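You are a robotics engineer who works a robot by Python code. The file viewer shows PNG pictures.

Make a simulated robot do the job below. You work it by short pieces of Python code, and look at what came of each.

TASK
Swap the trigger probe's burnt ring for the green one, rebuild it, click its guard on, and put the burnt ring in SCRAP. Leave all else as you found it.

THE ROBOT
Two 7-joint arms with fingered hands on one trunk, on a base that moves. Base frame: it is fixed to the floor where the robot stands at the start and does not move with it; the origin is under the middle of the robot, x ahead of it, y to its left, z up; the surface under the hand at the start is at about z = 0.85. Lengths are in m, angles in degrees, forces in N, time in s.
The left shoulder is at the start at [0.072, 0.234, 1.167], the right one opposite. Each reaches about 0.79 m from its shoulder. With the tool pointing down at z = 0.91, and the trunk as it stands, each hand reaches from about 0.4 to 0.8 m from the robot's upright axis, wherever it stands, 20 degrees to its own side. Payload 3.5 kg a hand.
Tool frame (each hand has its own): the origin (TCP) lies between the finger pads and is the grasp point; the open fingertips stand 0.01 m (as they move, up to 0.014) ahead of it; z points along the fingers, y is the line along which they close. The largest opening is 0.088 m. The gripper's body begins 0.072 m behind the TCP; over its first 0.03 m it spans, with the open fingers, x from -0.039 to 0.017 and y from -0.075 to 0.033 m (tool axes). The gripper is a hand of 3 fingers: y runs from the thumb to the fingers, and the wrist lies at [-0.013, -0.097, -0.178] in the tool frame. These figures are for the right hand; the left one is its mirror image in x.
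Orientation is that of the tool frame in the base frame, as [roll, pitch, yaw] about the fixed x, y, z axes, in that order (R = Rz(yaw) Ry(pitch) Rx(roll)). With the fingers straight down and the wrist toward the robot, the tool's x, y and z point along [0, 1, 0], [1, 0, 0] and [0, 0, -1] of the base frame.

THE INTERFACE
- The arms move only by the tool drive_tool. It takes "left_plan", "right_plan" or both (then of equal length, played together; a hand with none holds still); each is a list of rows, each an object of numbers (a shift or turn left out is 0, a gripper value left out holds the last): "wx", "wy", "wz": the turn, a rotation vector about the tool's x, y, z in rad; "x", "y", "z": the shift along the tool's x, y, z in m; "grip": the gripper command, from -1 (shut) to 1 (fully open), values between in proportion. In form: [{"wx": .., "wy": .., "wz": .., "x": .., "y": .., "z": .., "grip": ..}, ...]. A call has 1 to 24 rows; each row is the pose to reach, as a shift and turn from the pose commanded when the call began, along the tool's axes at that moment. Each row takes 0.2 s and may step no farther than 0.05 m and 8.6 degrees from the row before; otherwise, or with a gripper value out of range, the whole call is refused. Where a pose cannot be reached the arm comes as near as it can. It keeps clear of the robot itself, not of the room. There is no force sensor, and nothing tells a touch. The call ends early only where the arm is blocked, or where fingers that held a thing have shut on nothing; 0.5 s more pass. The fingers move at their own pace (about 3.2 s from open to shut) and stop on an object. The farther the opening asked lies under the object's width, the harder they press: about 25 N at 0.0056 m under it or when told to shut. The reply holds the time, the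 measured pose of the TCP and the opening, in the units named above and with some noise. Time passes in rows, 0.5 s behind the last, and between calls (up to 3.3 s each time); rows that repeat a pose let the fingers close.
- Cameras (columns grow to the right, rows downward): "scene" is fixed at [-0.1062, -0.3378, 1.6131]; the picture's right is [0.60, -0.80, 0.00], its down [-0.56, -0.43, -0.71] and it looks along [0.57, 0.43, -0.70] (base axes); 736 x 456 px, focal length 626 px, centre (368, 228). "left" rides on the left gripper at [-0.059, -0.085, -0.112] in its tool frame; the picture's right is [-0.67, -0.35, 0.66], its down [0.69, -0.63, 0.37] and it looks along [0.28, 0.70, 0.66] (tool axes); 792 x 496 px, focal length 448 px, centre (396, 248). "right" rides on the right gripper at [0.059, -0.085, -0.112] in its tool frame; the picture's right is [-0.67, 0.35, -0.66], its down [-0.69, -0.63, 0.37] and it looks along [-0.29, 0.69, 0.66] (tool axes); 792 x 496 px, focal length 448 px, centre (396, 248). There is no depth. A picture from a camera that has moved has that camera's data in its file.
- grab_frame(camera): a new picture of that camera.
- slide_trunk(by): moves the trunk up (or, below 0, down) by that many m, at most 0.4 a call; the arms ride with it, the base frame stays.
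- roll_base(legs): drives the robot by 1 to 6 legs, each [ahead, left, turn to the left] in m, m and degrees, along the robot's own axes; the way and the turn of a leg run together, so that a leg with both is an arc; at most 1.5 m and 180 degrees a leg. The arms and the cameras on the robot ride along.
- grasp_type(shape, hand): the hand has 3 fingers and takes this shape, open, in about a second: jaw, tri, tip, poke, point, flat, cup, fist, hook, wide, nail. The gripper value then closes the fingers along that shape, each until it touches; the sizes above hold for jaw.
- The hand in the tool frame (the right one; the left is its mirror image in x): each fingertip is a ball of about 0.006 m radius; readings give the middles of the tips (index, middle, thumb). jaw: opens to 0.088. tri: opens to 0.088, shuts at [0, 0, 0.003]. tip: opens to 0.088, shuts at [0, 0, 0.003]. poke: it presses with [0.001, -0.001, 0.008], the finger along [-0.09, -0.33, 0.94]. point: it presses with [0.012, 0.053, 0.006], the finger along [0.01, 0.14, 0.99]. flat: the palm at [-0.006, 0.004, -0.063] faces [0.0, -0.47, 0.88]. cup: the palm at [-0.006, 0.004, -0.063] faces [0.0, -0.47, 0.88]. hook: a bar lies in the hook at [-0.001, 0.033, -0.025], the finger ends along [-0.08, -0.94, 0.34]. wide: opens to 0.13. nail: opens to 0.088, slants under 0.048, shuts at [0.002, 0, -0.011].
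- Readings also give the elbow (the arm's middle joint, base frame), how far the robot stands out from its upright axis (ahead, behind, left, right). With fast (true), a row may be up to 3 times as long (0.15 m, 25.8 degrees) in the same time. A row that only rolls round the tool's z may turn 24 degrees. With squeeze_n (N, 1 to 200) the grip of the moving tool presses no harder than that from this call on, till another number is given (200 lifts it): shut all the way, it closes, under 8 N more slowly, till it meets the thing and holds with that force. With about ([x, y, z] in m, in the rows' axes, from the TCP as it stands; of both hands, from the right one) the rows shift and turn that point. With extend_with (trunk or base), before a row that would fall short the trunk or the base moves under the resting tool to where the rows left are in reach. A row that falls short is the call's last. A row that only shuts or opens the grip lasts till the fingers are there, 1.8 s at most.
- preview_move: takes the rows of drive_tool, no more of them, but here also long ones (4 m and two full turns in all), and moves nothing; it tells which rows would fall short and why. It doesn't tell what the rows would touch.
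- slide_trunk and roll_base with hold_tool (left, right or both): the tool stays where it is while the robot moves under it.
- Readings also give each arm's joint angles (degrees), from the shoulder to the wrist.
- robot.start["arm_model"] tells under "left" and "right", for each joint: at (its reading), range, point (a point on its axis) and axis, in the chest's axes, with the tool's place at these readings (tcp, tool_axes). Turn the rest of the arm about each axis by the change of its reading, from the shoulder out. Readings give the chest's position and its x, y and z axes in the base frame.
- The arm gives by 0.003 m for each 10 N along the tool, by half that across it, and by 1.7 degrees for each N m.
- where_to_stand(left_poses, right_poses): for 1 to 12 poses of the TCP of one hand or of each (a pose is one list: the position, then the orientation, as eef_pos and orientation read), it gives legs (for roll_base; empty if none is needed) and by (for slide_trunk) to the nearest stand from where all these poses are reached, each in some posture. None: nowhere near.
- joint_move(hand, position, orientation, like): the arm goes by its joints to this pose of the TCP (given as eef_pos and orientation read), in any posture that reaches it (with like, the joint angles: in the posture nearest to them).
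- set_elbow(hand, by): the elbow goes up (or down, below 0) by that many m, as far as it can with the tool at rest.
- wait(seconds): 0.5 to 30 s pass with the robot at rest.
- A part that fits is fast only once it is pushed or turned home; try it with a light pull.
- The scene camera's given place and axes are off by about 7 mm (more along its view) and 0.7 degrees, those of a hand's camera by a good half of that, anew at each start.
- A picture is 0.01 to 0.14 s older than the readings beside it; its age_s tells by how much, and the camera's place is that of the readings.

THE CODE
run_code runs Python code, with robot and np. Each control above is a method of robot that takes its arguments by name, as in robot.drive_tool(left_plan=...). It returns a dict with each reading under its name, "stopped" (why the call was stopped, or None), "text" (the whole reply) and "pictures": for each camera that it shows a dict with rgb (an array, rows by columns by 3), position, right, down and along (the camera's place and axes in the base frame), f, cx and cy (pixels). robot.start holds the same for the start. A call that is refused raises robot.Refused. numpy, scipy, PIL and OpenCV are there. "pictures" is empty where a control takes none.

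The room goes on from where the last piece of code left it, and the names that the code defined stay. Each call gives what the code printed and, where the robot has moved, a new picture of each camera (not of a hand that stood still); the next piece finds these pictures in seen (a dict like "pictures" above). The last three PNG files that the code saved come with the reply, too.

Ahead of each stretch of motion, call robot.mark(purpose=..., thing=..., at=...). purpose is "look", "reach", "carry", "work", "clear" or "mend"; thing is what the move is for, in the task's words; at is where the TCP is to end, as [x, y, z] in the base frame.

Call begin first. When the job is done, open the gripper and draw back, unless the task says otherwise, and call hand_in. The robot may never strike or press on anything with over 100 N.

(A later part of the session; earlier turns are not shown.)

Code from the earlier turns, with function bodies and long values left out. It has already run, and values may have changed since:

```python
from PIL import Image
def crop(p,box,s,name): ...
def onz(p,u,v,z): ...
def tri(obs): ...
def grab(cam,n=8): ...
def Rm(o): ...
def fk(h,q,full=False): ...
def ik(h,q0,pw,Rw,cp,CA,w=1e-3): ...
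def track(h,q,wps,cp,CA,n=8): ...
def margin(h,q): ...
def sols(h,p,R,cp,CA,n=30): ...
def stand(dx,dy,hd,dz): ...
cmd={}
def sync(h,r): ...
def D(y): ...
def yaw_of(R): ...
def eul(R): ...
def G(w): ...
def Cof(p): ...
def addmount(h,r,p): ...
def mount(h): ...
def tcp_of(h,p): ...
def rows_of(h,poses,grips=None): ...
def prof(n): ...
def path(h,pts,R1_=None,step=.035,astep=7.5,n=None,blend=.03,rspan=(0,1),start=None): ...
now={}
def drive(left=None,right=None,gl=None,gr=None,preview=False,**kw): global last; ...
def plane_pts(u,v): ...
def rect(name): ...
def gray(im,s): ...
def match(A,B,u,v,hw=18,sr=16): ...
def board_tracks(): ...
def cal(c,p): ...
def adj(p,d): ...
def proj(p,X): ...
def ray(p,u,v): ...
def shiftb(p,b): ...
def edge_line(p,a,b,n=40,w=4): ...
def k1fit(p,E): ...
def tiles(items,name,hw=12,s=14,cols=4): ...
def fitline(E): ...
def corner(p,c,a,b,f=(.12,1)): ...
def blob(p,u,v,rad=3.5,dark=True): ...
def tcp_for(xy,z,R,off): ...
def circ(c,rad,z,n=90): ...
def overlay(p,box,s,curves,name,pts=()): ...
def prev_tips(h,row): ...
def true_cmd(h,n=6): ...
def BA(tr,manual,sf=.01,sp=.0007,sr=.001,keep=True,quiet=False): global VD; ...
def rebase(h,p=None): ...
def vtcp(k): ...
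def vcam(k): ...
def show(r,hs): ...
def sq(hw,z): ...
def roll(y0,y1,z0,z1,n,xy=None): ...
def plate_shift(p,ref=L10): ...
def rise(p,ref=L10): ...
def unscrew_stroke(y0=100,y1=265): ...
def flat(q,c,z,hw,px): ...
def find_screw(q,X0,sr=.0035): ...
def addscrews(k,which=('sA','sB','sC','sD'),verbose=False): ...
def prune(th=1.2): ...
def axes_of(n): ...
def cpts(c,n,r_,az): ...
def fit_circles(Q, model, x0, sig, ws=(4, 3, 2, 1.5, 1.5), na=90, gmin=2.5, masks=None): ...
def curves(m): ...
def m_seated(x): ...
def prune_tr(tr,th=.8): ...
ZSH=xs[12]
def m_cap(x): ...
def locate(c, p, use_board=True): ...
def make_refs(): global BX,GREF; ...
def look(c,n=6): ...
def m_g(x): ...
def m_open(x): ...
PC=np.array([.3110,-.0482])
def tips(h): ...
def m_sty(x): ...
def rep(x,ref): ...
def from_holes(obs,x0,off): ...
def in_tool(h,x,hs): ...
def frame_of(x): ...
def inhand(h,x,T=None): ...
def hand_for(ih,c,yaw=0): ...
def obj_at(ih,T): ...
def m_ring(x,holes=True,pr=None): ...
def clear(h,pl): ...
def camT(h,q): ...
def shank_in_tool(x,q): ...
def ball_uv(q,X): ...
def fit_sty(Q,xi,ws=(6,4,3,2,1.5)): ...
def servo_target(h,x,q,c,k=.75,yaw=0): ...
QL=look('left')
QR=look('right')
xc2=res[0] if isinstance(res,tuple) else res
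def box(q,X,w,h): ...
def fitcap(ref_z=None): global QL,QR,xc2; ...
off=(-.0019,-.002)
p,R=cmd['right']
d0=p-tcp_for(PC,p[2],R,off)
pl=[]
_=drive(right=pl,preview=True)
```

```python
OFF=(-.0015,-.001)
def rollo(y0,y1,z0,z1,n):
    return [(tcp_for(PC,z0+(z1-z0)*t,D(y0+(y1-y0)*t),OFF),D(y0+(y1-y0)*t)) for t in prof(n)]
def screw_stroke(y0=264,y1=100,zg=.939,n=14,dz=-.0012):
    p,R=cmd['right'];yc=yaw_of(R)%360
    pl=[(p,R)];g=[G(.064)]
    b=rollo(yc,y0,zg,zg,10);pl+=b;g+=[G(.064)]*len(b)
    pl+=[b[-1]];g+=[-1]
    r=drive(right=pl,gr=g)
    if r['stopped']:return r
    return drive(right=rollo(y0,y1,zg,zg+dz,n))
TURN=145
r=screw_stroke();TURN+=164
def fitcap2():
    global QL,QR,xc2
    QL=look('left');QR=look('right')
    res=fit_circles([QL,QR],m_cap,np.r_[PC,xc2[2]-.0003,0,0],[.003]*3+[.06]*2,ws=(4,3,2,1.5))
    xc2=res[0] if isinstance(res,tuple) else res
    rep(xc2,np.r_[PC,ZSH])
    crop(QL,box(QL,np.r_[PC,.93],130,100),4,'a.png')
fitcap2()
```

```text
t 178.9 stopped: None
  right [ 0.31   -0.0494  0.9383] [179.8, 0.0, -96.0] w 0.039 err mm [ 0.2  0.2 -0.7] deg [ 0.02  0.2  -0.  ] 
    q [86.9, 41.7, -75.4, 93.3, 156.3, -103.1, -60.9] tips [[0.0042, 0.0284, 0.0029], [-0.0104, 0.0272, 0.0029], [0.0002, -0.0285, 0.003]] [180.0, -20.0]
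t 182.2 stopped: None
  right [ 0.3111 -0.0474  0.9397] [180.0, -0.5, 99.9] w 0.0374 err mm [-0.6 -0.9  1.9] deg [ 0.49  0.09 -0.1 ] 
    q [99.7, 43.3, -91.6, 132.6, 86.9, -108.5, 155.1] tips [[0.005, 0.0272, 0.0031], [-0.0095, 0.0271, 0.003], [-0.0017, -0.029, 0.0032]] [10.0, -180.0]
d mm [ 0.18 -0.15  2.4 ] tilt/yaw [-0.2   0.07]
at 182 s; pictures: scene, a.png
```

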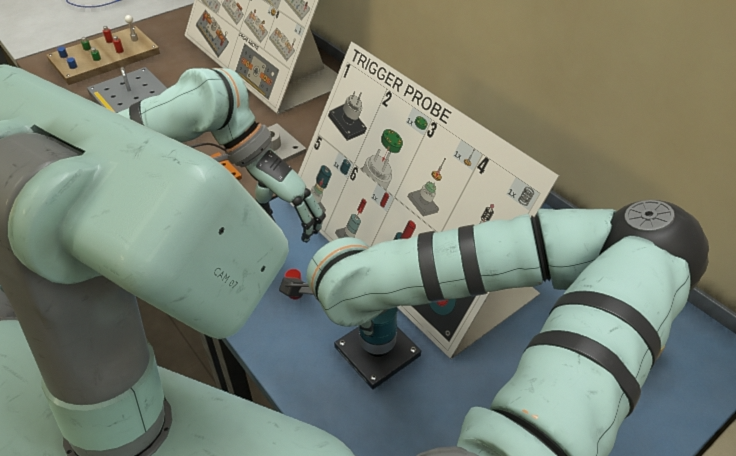

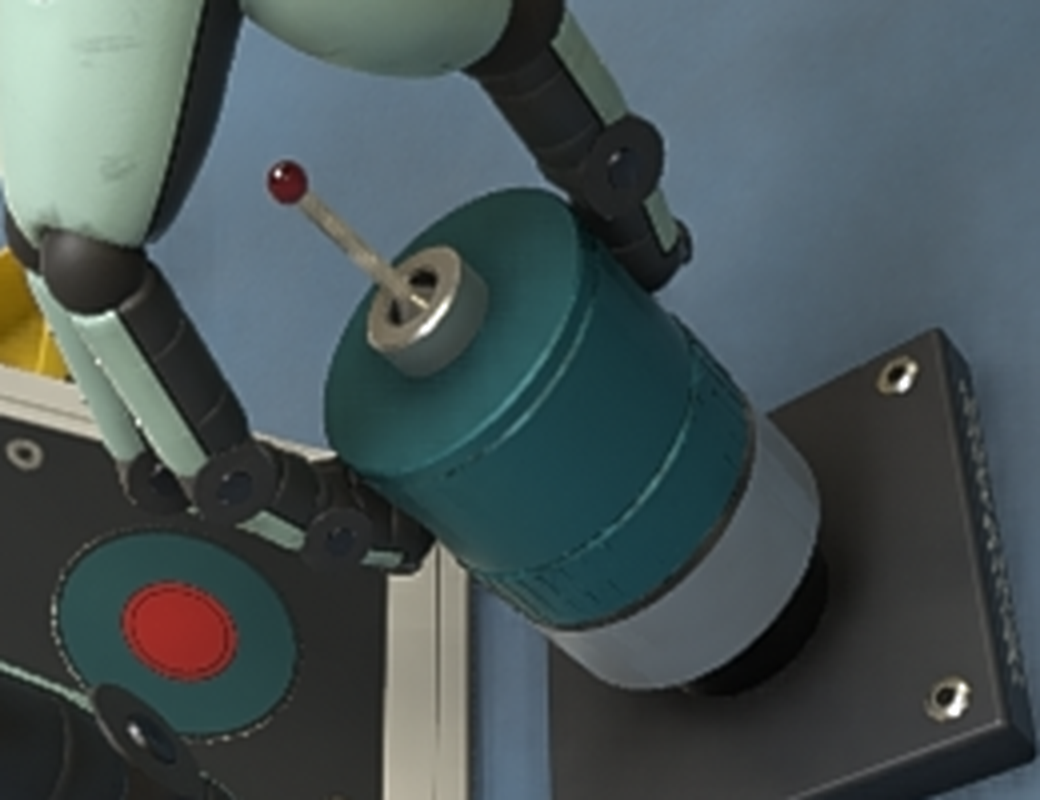

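```python
for k in range(3):
    r=screw_stroke();TURN+=164
    if r['stopped']:break
    fitcap2();print('turn',TURN)
    if abs(yaw_of(now['right'][1])-100)>.6:break
```

```text
t 187.2 stopped: None
  right [ 0.3102 -0.0486  0.94  ] [-179.9, 0.1, -96.0] w 0.0388 err mm [0.4 1.  1. ] deg [ 0.09 -0.11 -0.  ] 
    q [88.1, 42.0, -77.4, 93.4, 156.5, -101.4, -62.6] tips [[0.005, 0.0272, 0.0031], [-0.0095, 0.0271, 0.003], [0.0004, -0.0291, 0.0025]] [180.0, -20.0]
t 190.4 stopped: None
  right [ 0.3106 -0.047   0.9391] [-179.9, -0.3, 100.0] w 0.0376 err mm [-1.1 -0.5  1.3] deg [0.28 0.15 0.  ] 
    q [100.3, 43.5, -92.3, 132.6, 86.6, -107.4, 154.7] tips [[0.005, 0.0272, 0.0031], [-0.0091, 0.0253, 0.0025], [-0.0014, -0.0293, 0.0015]] [10.0, -180.0]
d mm [ 0.08 -0.05  2.14] tilt/yaw [-0.12  0.08]
turn 473
t 195.5 stopped: None
  right [ 0.3097 -0.05    0.939 ] [179.8, -0.1, -95.8] w 0.0381 err mm [-0.1 -0.4  0. ] deg [-0.08  0.21  0.2 ] 
    q [88.6, 42.1, -77.9, 93.5, 157.0, -101.5, -62.6] tips [[0.0058, 0.0258, 0.0038], [-0.0095, 0.0264, 0.0027], [0.0004, -0.029, 0.0035]] [180.0, -20.0]
t 198.8 stopped: None
  right [ 0.3109 -0.0467  0.9391] [179.9, -0.1, 99.9] w 0.0389 err mm [-0.8 -0.2  1.3] deg [ 0.12 -0.08 -0.1 ] 
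    q [102.9, 43.0, -94.6, 132.5, 86.4, -105.3, 155.5] tips [[0.0059, 0.0269, 0.0028], [-0.0095, 0.0264, 0.0027], [-0.001, -0.0292, 0.003]] [10.0, -190.0]
d mm [-0.13 -0.22  1.41] tilt/yaw [0.08 0.14]
turn 637
t 204.1 stopped: None
  right [ 0.3091 -0.0496  0.9398] [179.9, -0.1, -96.2] w 0.038 err mm [-0.7 -0.   0.8] deg [-0.09  0.11 -0.2 ] 
    q [90.2, 42.4, -80.1, 93.5, 157.7, -99.4, -64.3] tips [[0.0058, 0.0257, 0.0039], [-0.0094, 0.0263, 0.0023], [0.0002, -0.0288, 0.0031]] [80.0, -20.0]
t 207.4 stopped: None
  right [ 0.3114 -0.045   0.9384] [180.0, -0.3, 99.8] w 0.0386 err mm [-0.3  1.5  0.6] deg [ 0.3   0.05 -0.2 ] 
    q [104.5, 43.1, -95.9, 132.7, 86.1, -103.7, 155.7] tips [[0.0063, 0.0262, 0.0024], [-0.0088, 0.0266, 0.0038], [-0.0006, -0.0305, 0.0018]] [10.0, -190.0]
d mm [-0.4   0.48  1.08] tilt/yaw [ 0.33 -0.55]
turn 801
at 207 s; pictures: scene, a.png
```

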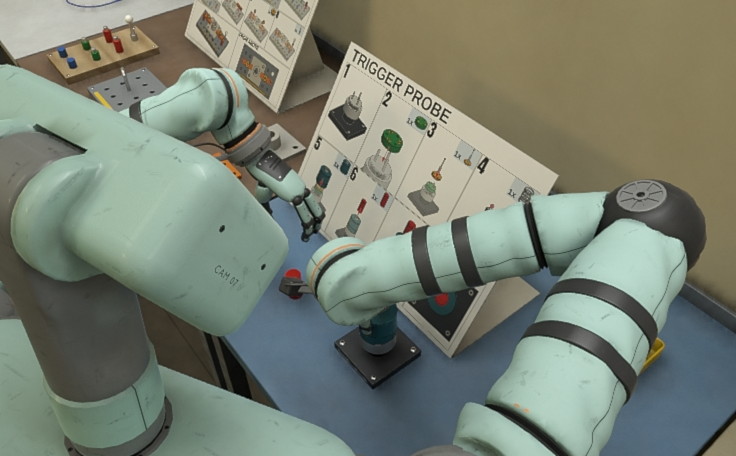

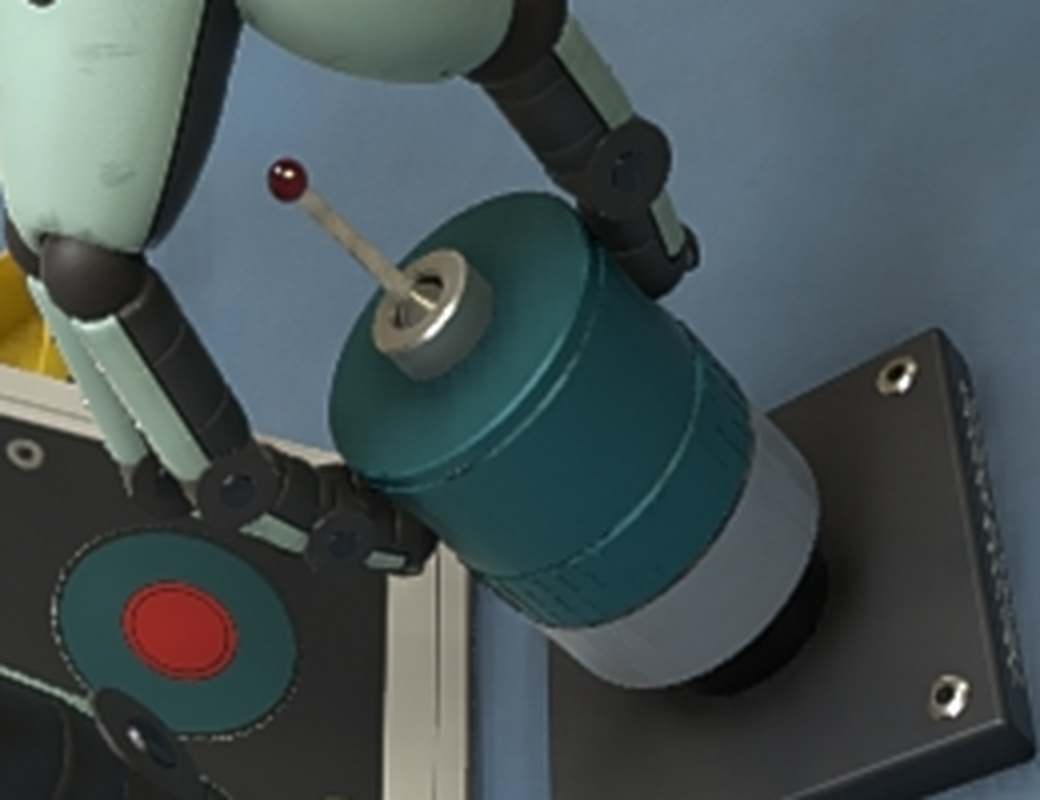

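```python
r=screw_stroke();TURN+=164
fitcap2();print('turn',TURN)
crop(QR,box(QR,np.r_[PC,.92],150,130),4,'b.png')
```

```text
t 212.5 stopped: None
  right [ 0.3095 -0.0504  0.9387] [179.9, 0.4, -96.0] w 0.0391 err mm [-0.3 -0.8 -0.3] deg [0.41 0.06 0.  ] 
    q [90.1, 42.5, -80.4, 93.4, 157.5, -99.0, -65.2] tips [[0.0057, 0.0274, 0.0029], [-0.0084, 0.0274, 0.002], [0.0005, -0.0289, 0.0029]] [80.0, -20.0]
t 216.0 stopped: None
  right [ 0.3117 -0.0467  0.9396] [-179.8, -0.2, 99.9] w 0.0375 err mm [-0.  -0.2  1.8] deg [ 0.16  0.23 -0.1 ] 
    q [106.0, 42.8, -97.7, 132.4, 85.5, -101.5, 155.6] tips [[0.0052, 0.0262, 0.0034], [-0.0084, 0.0274, 0.002], [0.0, -0.0287, 0.0026]] [10.0, -70.0]
d mm [-0.41  0.13  0.65] tilt/yaw [ 0.22 -0.07]
turn 965
at 216 s; pictures: scene, a.png, b.png
```

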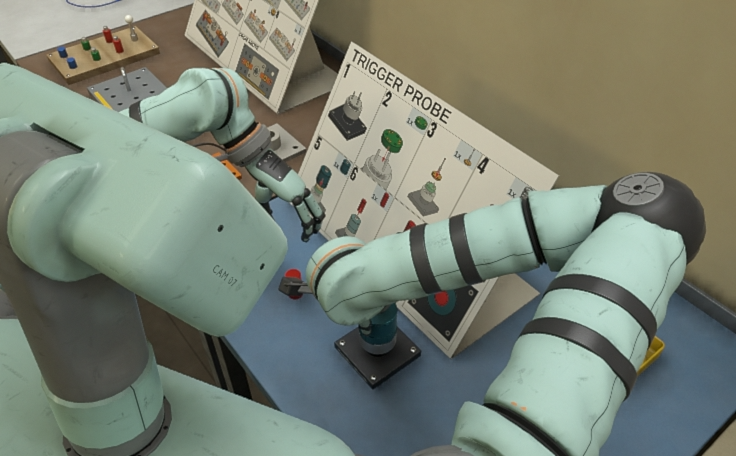

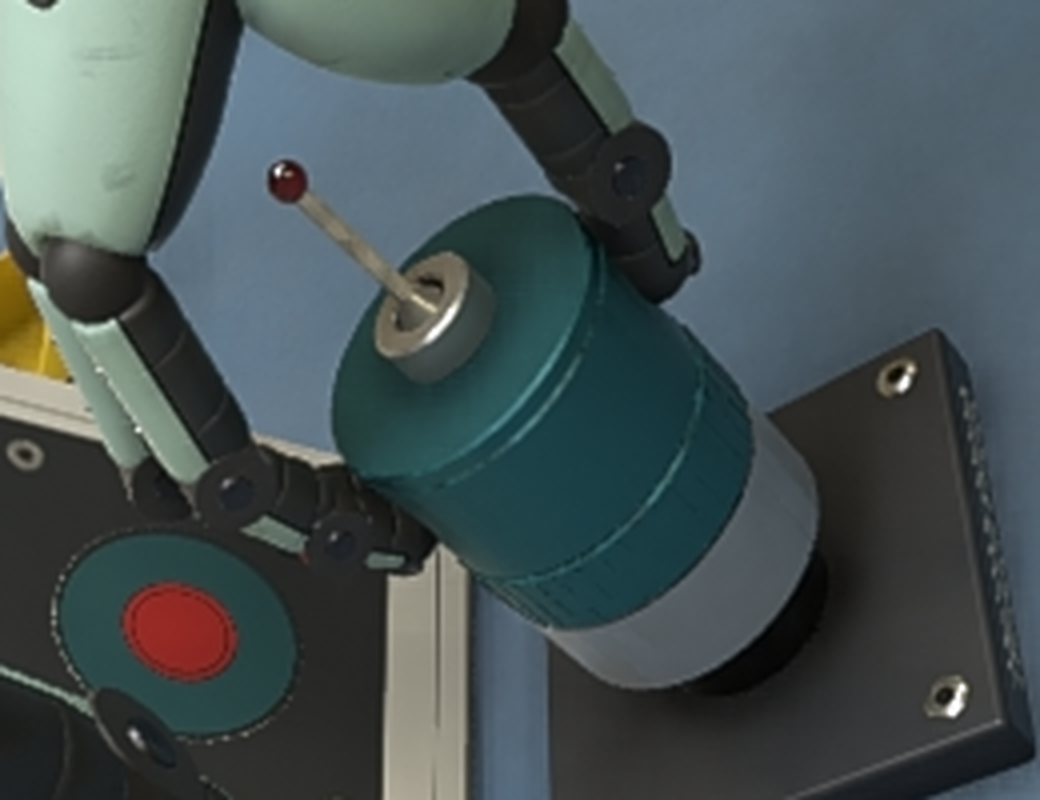

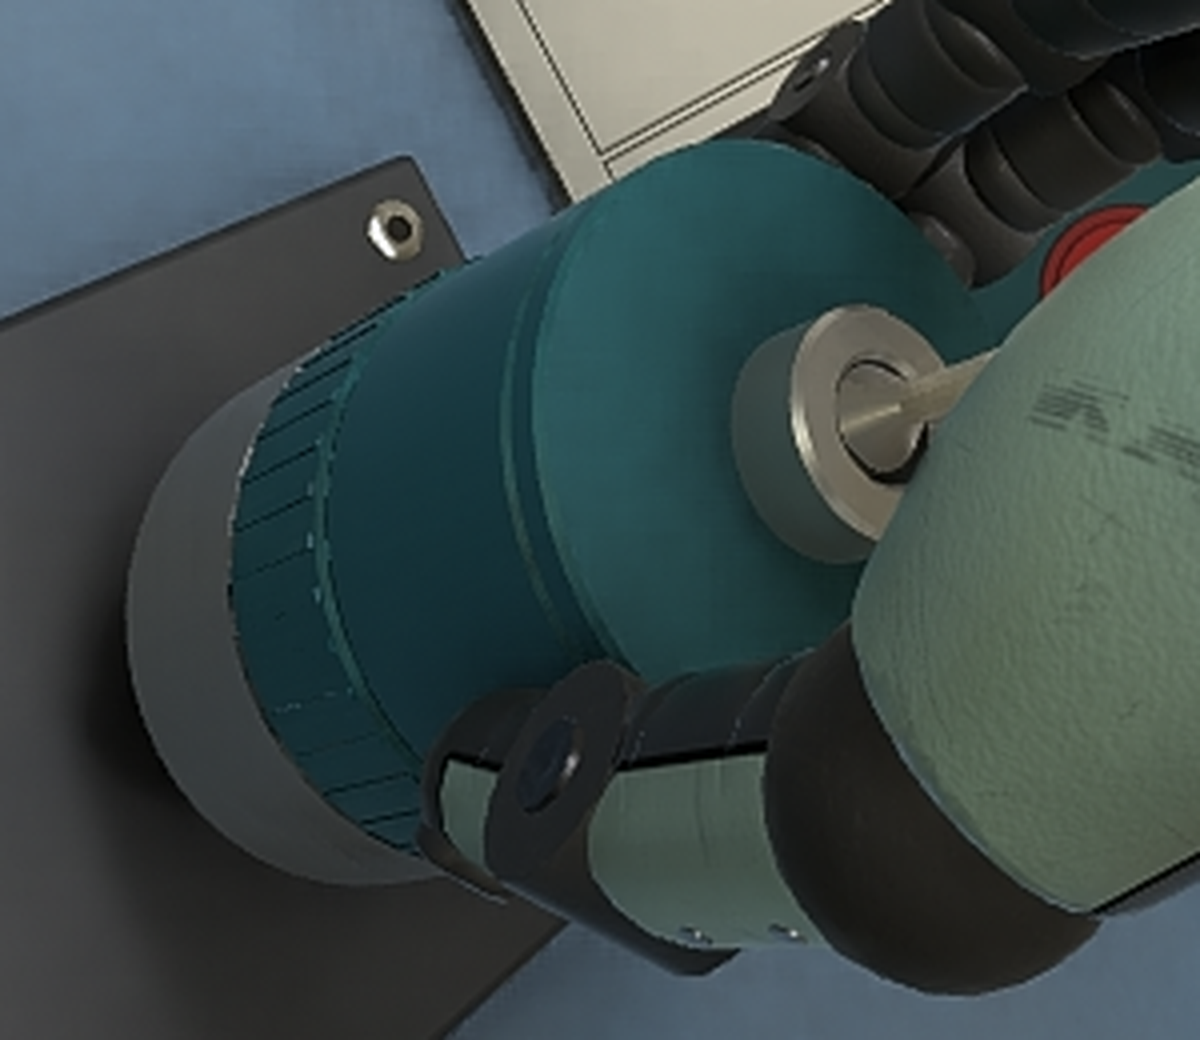

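```python
r=screw_stroke(y1=164,n=10,dz=-.0005);TURN+=100
fitcap2();print('turn',TURN)
crop(QR,box(QR,np.r_[PC,.92],150,130),4,'b.png');QR_prev=QR;QL_prev=QL
```

```text
t 221.3 stopped: None
  right [ 0.3099 -0.0505  0.9387] [-180.0, 0.2, -96.3] w 0.0391 err mm [ 0.1 -0.9 -0.3] deg [ 0.2  -0.02 -0.3 ] 
    q [91.1, 42.9, -81.5, 93.9, 157.8, -97.8, -65.7] tips [[0.0061, 0.0272, 0.0027], [-0.0097, 0.027, 0.0033], [-0.0002, -0.0292, 0.0018]] [80.0, -20.0]
t 223.6 stopped: None
  right [ 0.3083 -0.0464  0.9372] [179.8, -0.3, 164.2] w 0.0376 err mm [-1.5  0.4 -1.3] deg [0.27 0.23 0.2 ] 
    q [97.8, 61.7, -95.1, 130.3, 72.0, -44.8, 57.4] tips [[0.0061, 0.0272, 0.0027], [-0.0095, 0.0271, 0.003], [-0.0002, -0.0292, 0.0018]] [80.0, -10.0]
d mm [-0.26 -0.22  0.16] tilt/yaw [0.15 0.1 ]
turn 1065
at 224 s; pictures: scene, right, a.png, b.png
```

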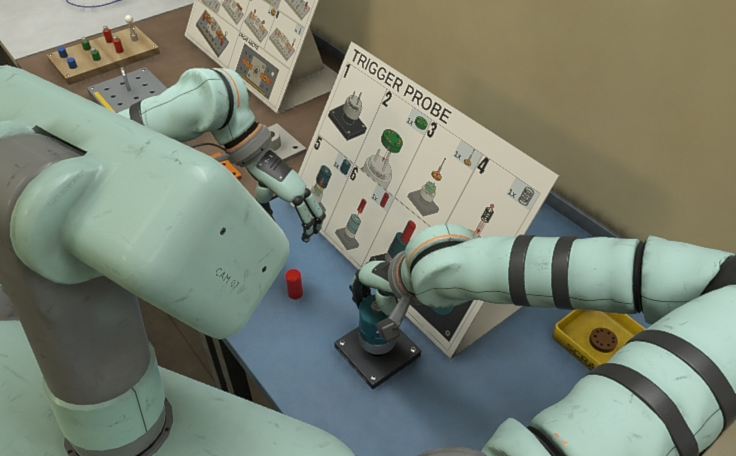

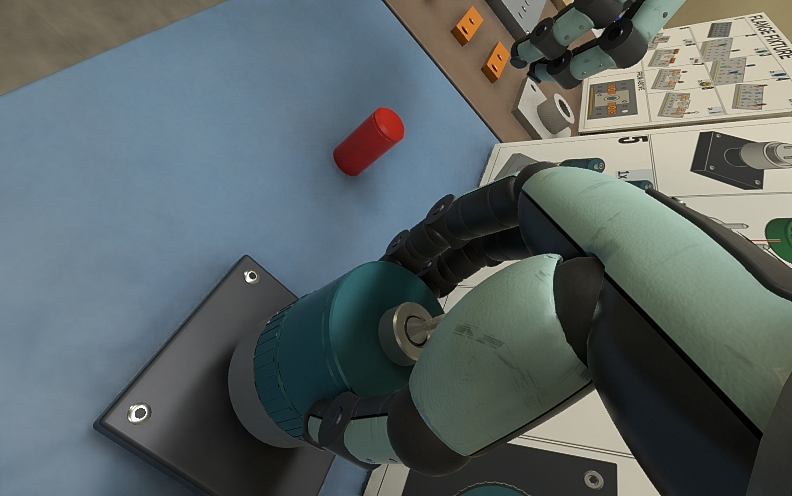

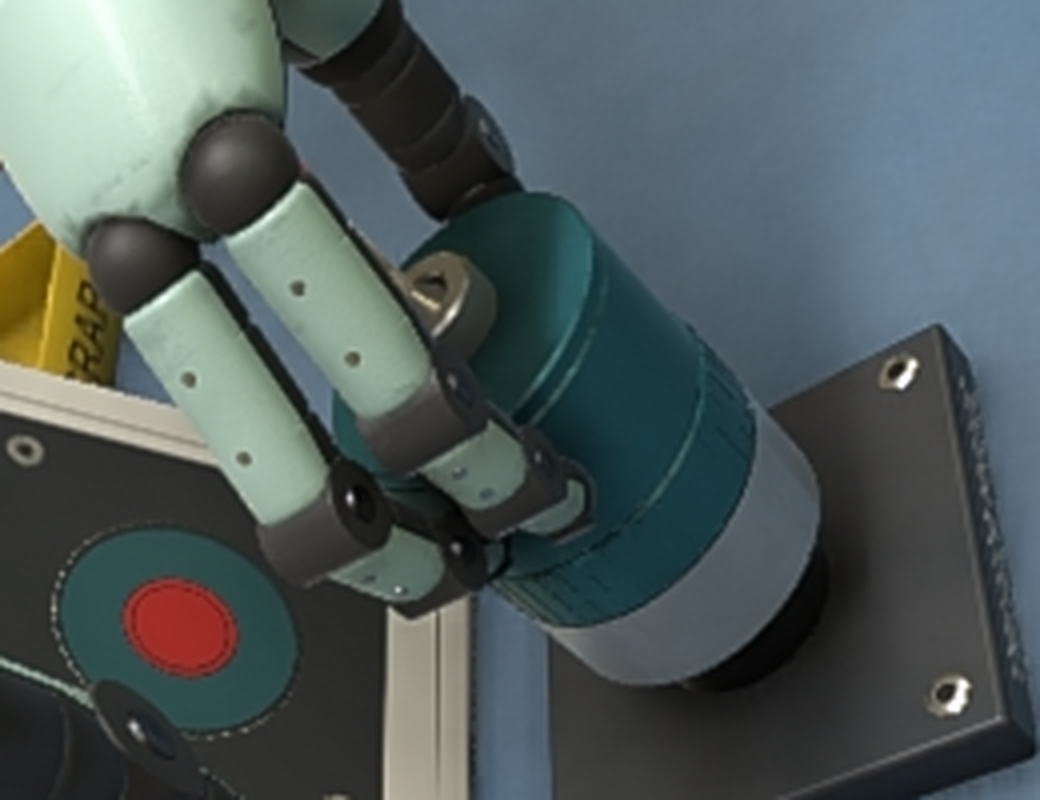

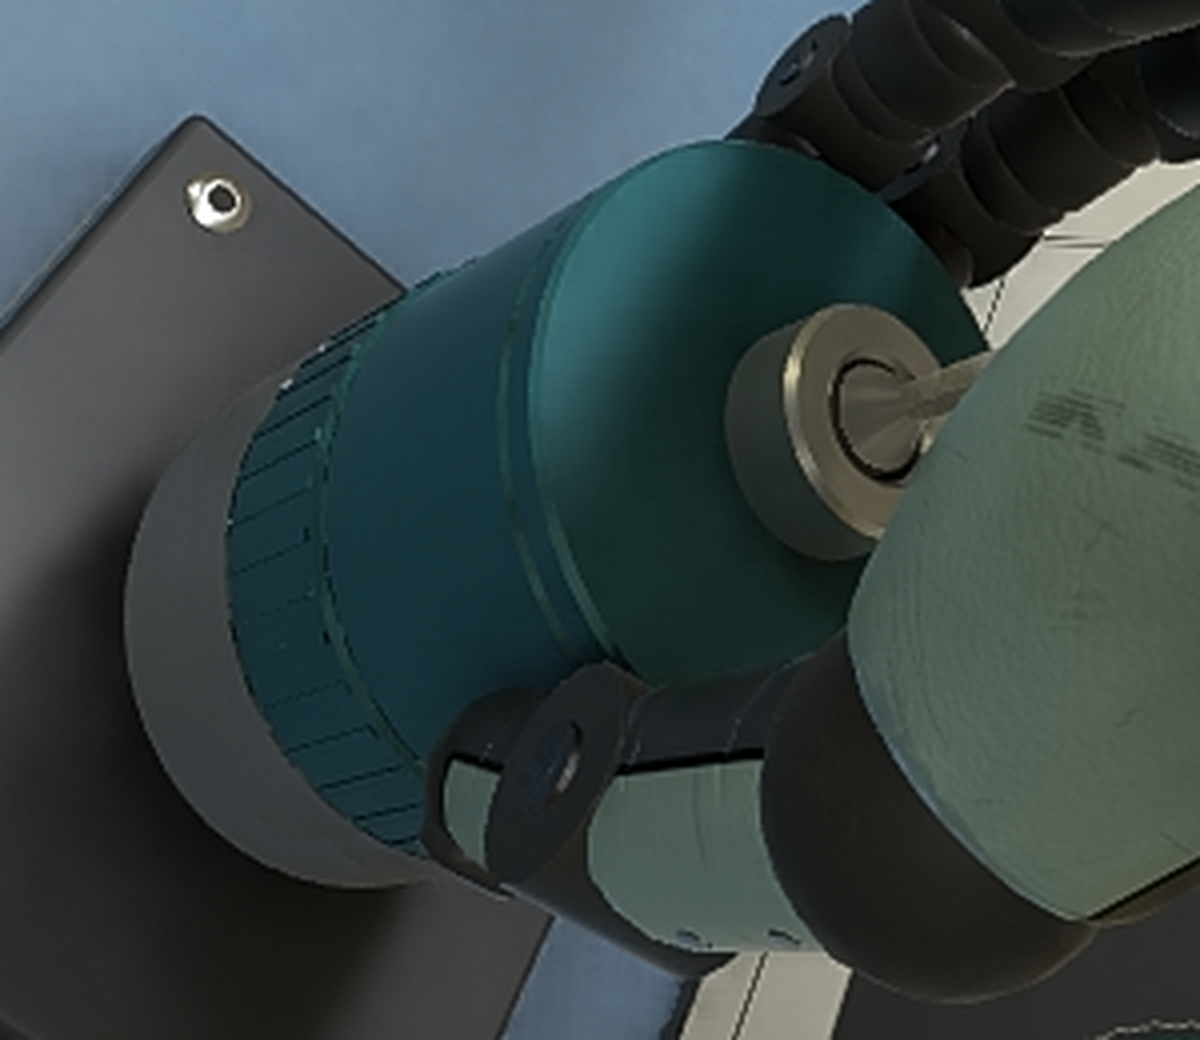

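```python
r=drive(right=rollo(164,134,.9385,.9383,4));TURN+=30
fitcap2();print('turn',TURN)
crop(QR,box(QR,np.r_[PC,.92],150,130),4,'b.png')
```

```text
t 224.8 stopped: None
  right [ 0.3087 -0.0454  0.9385] [179.9, -0.5, 134.3] w 0.037 err mm [-2.   1.   0.2] deg [0.43 0.28 0.3 ] 
    q [97.2, 55.3, -92.6, 135.5, 66.4, -74.7, 107.7] tips [[0.0067, 0.0264, 0.0042], [-0.0091, 0.0278, 0.0023], [-0.0007, -0.0288, 0.0023]] [50.0, -40.0]
d mm [-0.19 -0.2   0.12] tilt/yaw [0.08 0.06]
turn 1095
at 225 s; pictures: scene, right, a.png, b.png
```

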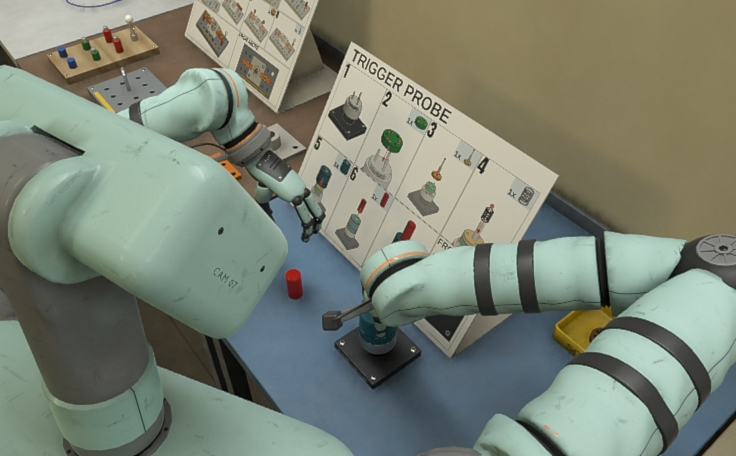

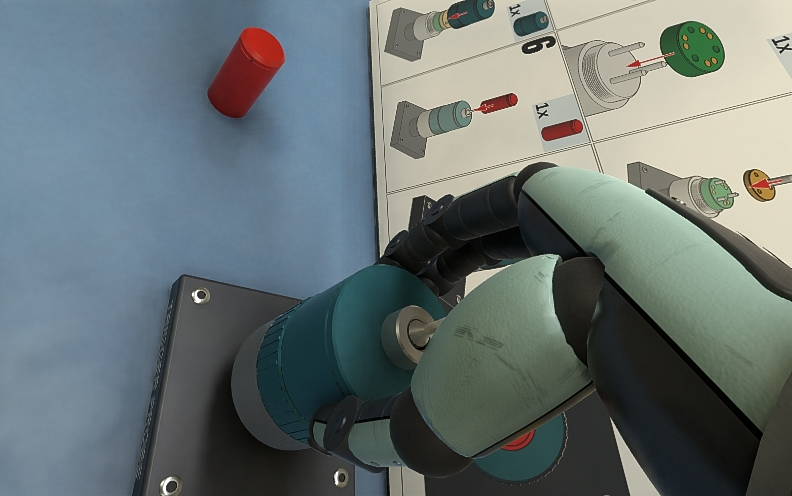

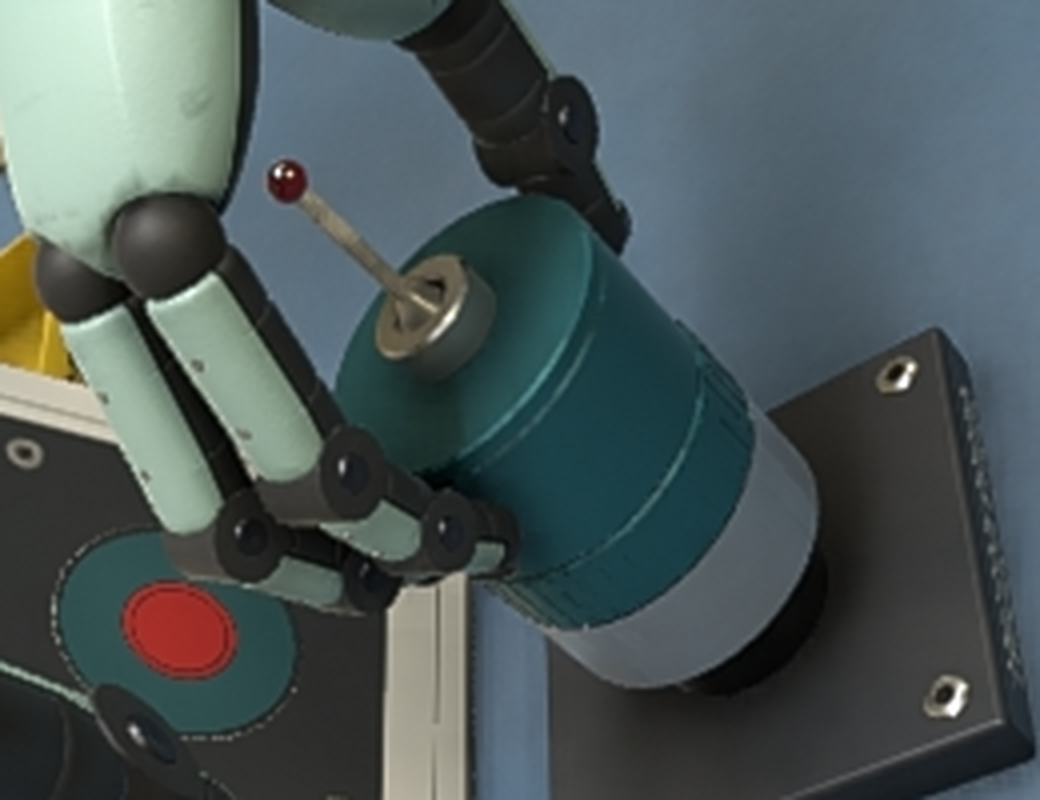

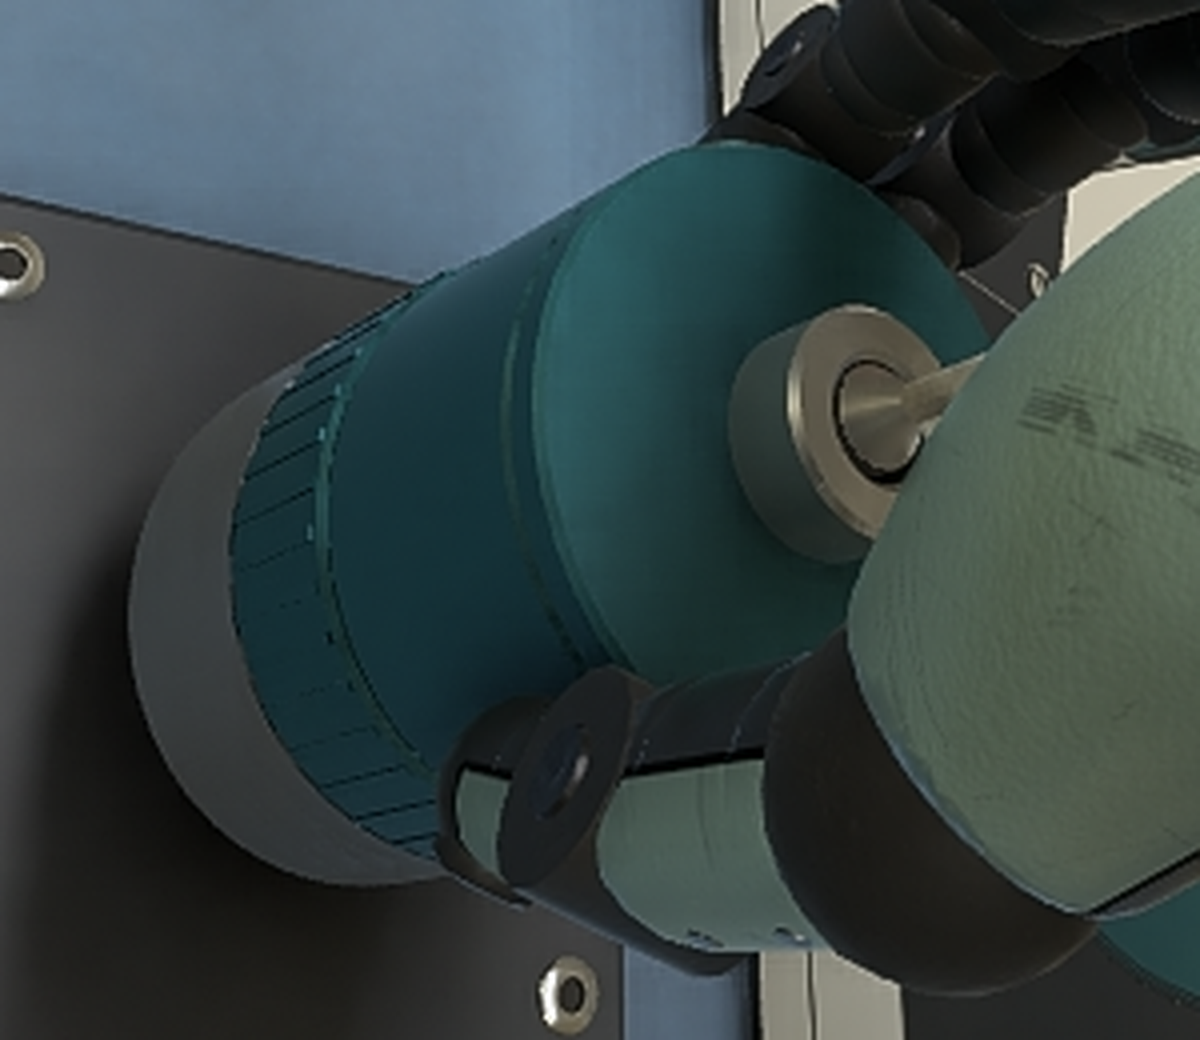

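```python
QR_134=QR
r=drive(right=rollo(134,110,.9383,.9383,4));TURN+=24
fitcap2();print('turn',TURN)
crop(QR,box(QR,np.r_[PC,.92],150,130),4,'b.png')
```

```text
t 226.1 stopped: None
  right [ 0.3093 -0.0445  0.9377] [179.8, -0.3, 111.4] w 0.0358 err mm [-2.1  1.9 -0.6] deg [ 0.35 -0.08  1.4 ] 
    q [102.9, 46.9, -96.0, 134.6, 77.1, -94.7, 141.2] tips [[0.0082, 0.025, 0.0028], [-0.0084, 0.0283, 0.003], [-0.0058, -0.0299, 0.0032]] [20.0, -60.0]
d mm [-0.24 -0.26  0.32] tilt/yaw [0.25 0.12]
turn 1119
at 226 s; pictures: scene, right, a.png, b.png
```

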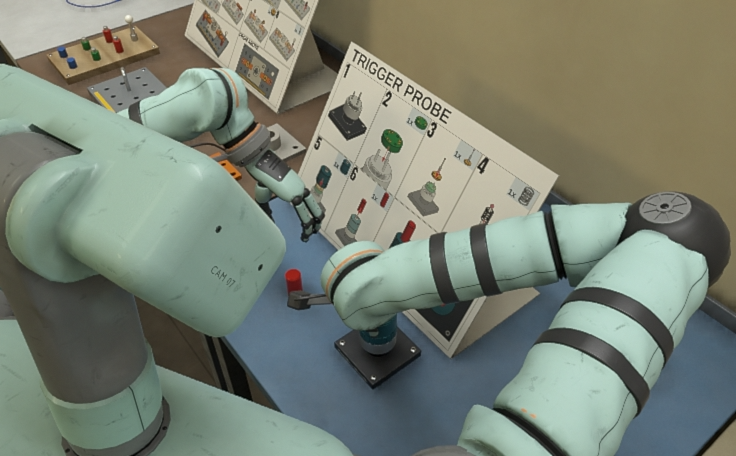

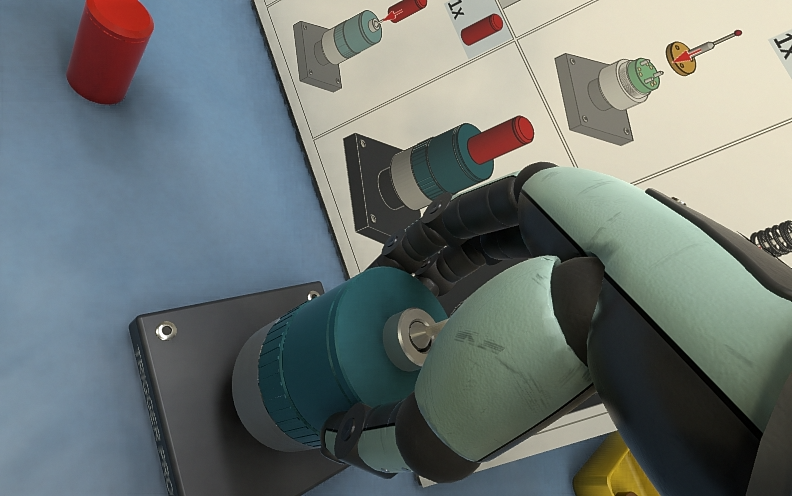

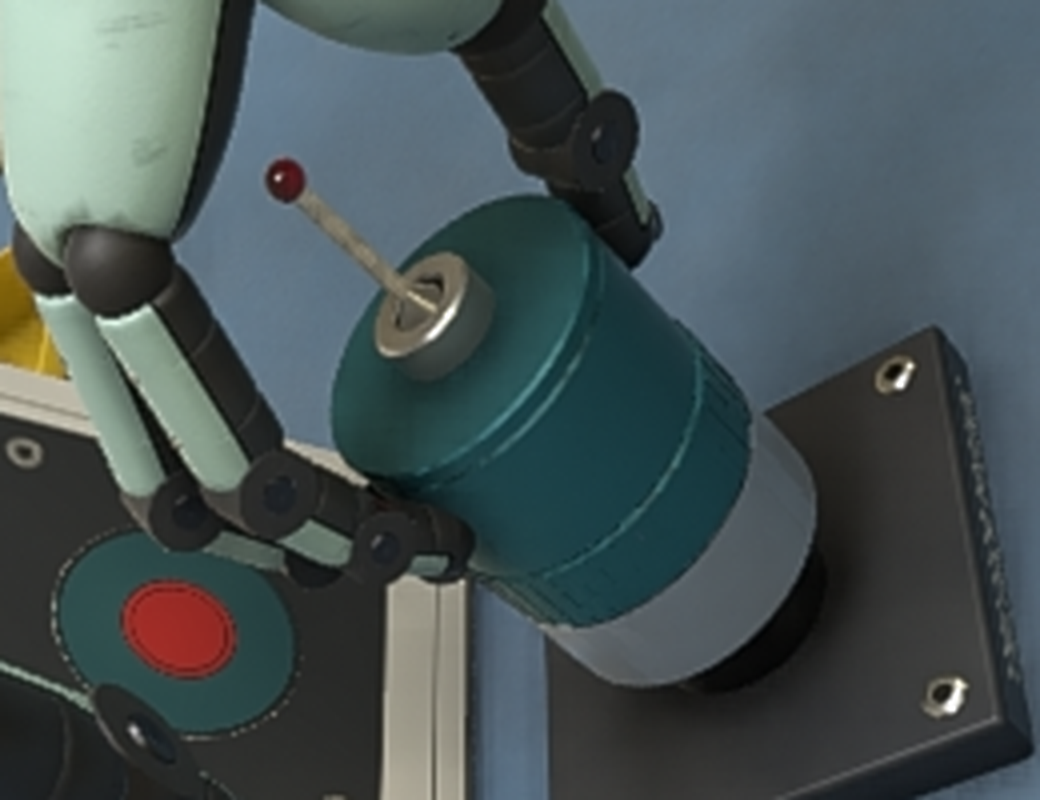

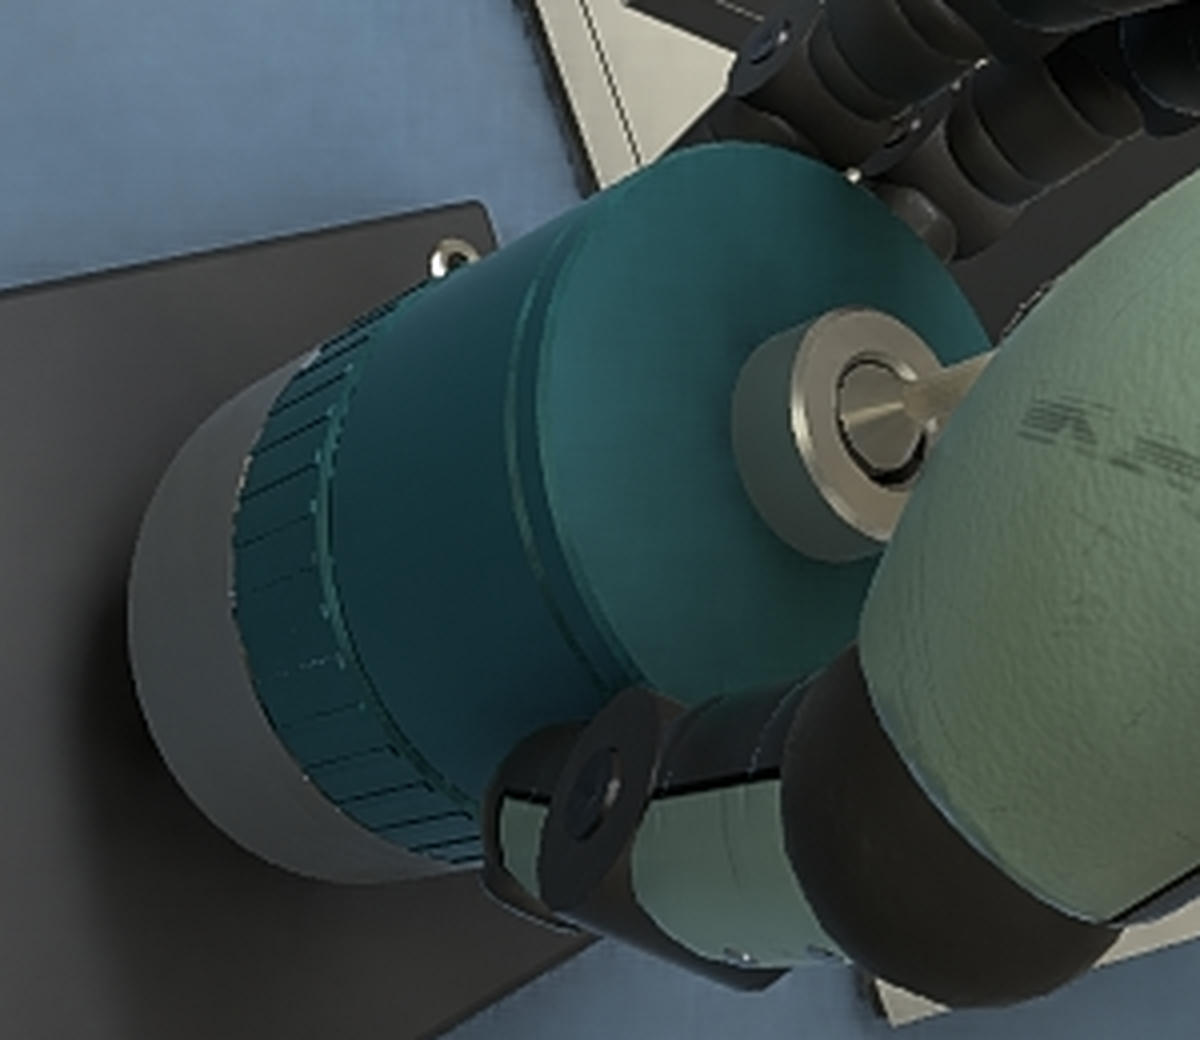

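```python
from scipy.ndimage import map_coordinates, gaussian_filter1d
def unwrap(q):
    th=np.radians(np.arange(0,360,.25));zs=np.linspace(ZSH-.004,ZSH+.022,100)
    P=np.array([[PC[0]+.0263*np.cos(t),PC[1]+.0263*np.sin(t),z] for z in zs[::-1] for t in th])
    uv=proj(q,P)
    g=np.stack([map_coordinates(q['rgb'][...,c].astype(float),[uv[:,1]-.5,uv[:,0]-.5],order=1) for c in range(3)],-1).reshape(100,len(th),3)
    d=np.array(q['position'])[:2]-PC;a=np.arctan2(d[1],d[0])
    g[:,np.cos(th-a)<.4]=0
    return g
ims=[unwrap(q) for q in (QR_prev,QR_134,QR)]
im=np.clip(np.vstack(ims)*2.2,0,255).astype(np.uint8)[:,300:1200]
Image.fromarray(im).resize((1800,600)).save('a.png')
for g in ims:
    s=g[30:75,:,1].mean(0);ok=s>0;s=s-gaussian_filter1d(s,12);ok=gaussian_filter1d(ok*1.,30)>.99
    th=np.radians(np.arange(0,360,.25))
    s=np.clip(s,-8,8)
    c=[(abs((s*ok*np.exp(-1j*n*th)).sum()),n) for n in range(24,60)]
    n=max(c)[1];print(n,[round(np.degrees(-np.angle((s*ok*np.exp(-1j*m*th)).sum()))/m,2) for m in (36,40,48)])
```

```text
41 [np.float64(0.83), np.float64(0.02), np.float64(1.73)]
42 [np.float64(0.33), np.float64(-3.11), np.float64(1.95)]
42 [np.float64(2.75), np.float64(-3.19), np.float64(-2.17)]
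at 226 s; pictures: a.png
```

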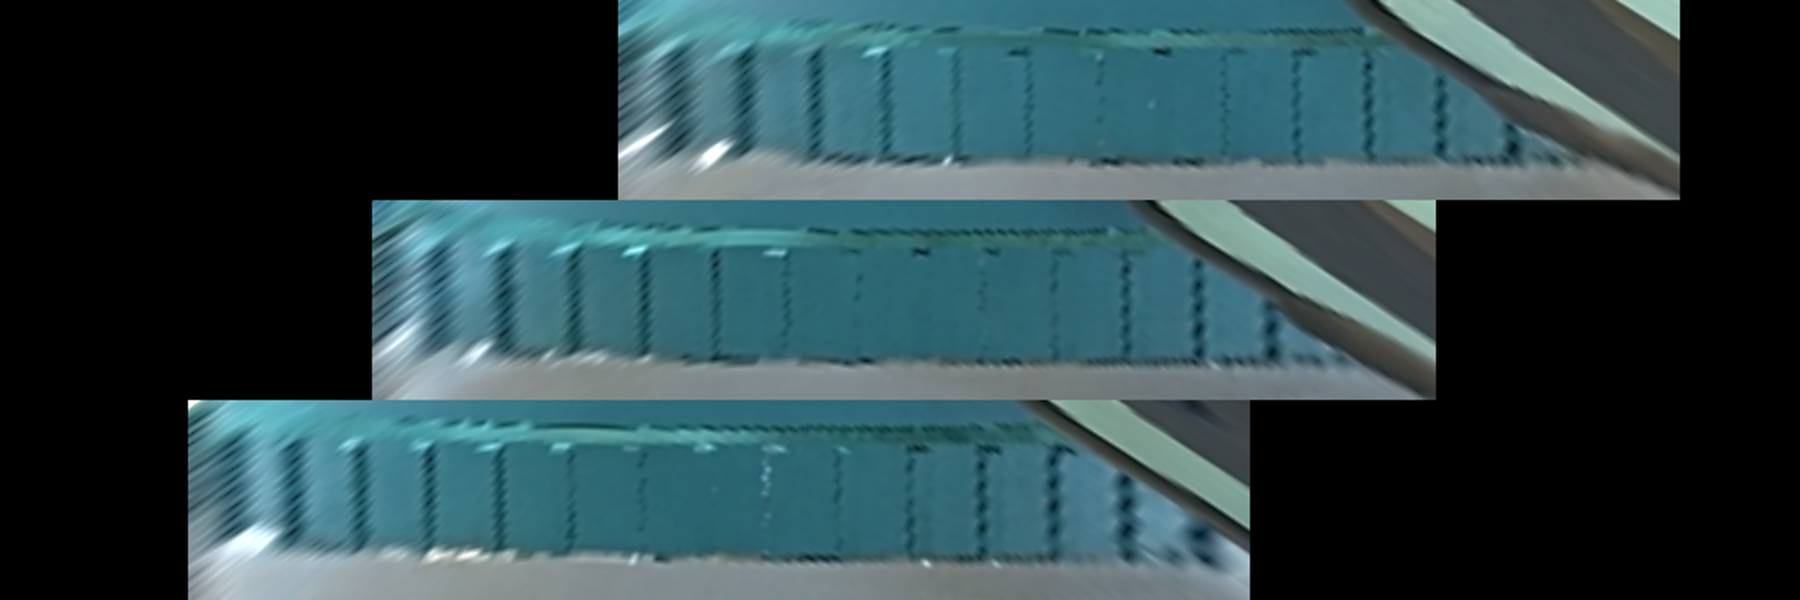

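```python
QR_110=QR
r=drive(right=rollo(110,103,.9383,.9383,2));TURN+=7
fitcap2()
ims=[unwrap(q) for q in (QR_134,QR_110,QR)]
im=np.clip(np.vstack(ims)*2.2,0,255).astype(np.uint8)[:,300:1200]
Image.fromarray(im).resize((1800,600)).save('b.png')
for g in ims:
    s=g[30:75,:,1].mean(0);ok=s>0;s=s-gaussian_filter1d(s,12);ok=gaussian_filter1d(ok*1.,30)>.99
    th=np.radians(np.arange(0,360,.25));s=np.clip(s,-8,8)
    print(round(np.degrees(-np.angle((s*ok*np.exp(-1j*40*th)).sum()))/40,2))
```

```text
t 227.0 stopped: None
  right [ 0.3114 -0.0445  0.9388] [179.9, -0.4, 103.9] w 0.0352 err mm [-0.2  2.   0.5] deg [ 0.41 -0.    0.9 ] 
    q [105.1, 44.3, -97.2, 133.2, 82.3, -99.2, 150.7] tips [[0.0042, 0.0247, 0.0031], [-0.01, 0.0261, 0.0026], [0.0115, -0.0271, 0.002]] [20.0, -70.0]
d mm [-0.2  -0.14  0.22] tilt/yaw [0.08 0.09]
-3.11
-3.19
-3.58
at 227 s; pictures: scene, right, a.png, b.png
```

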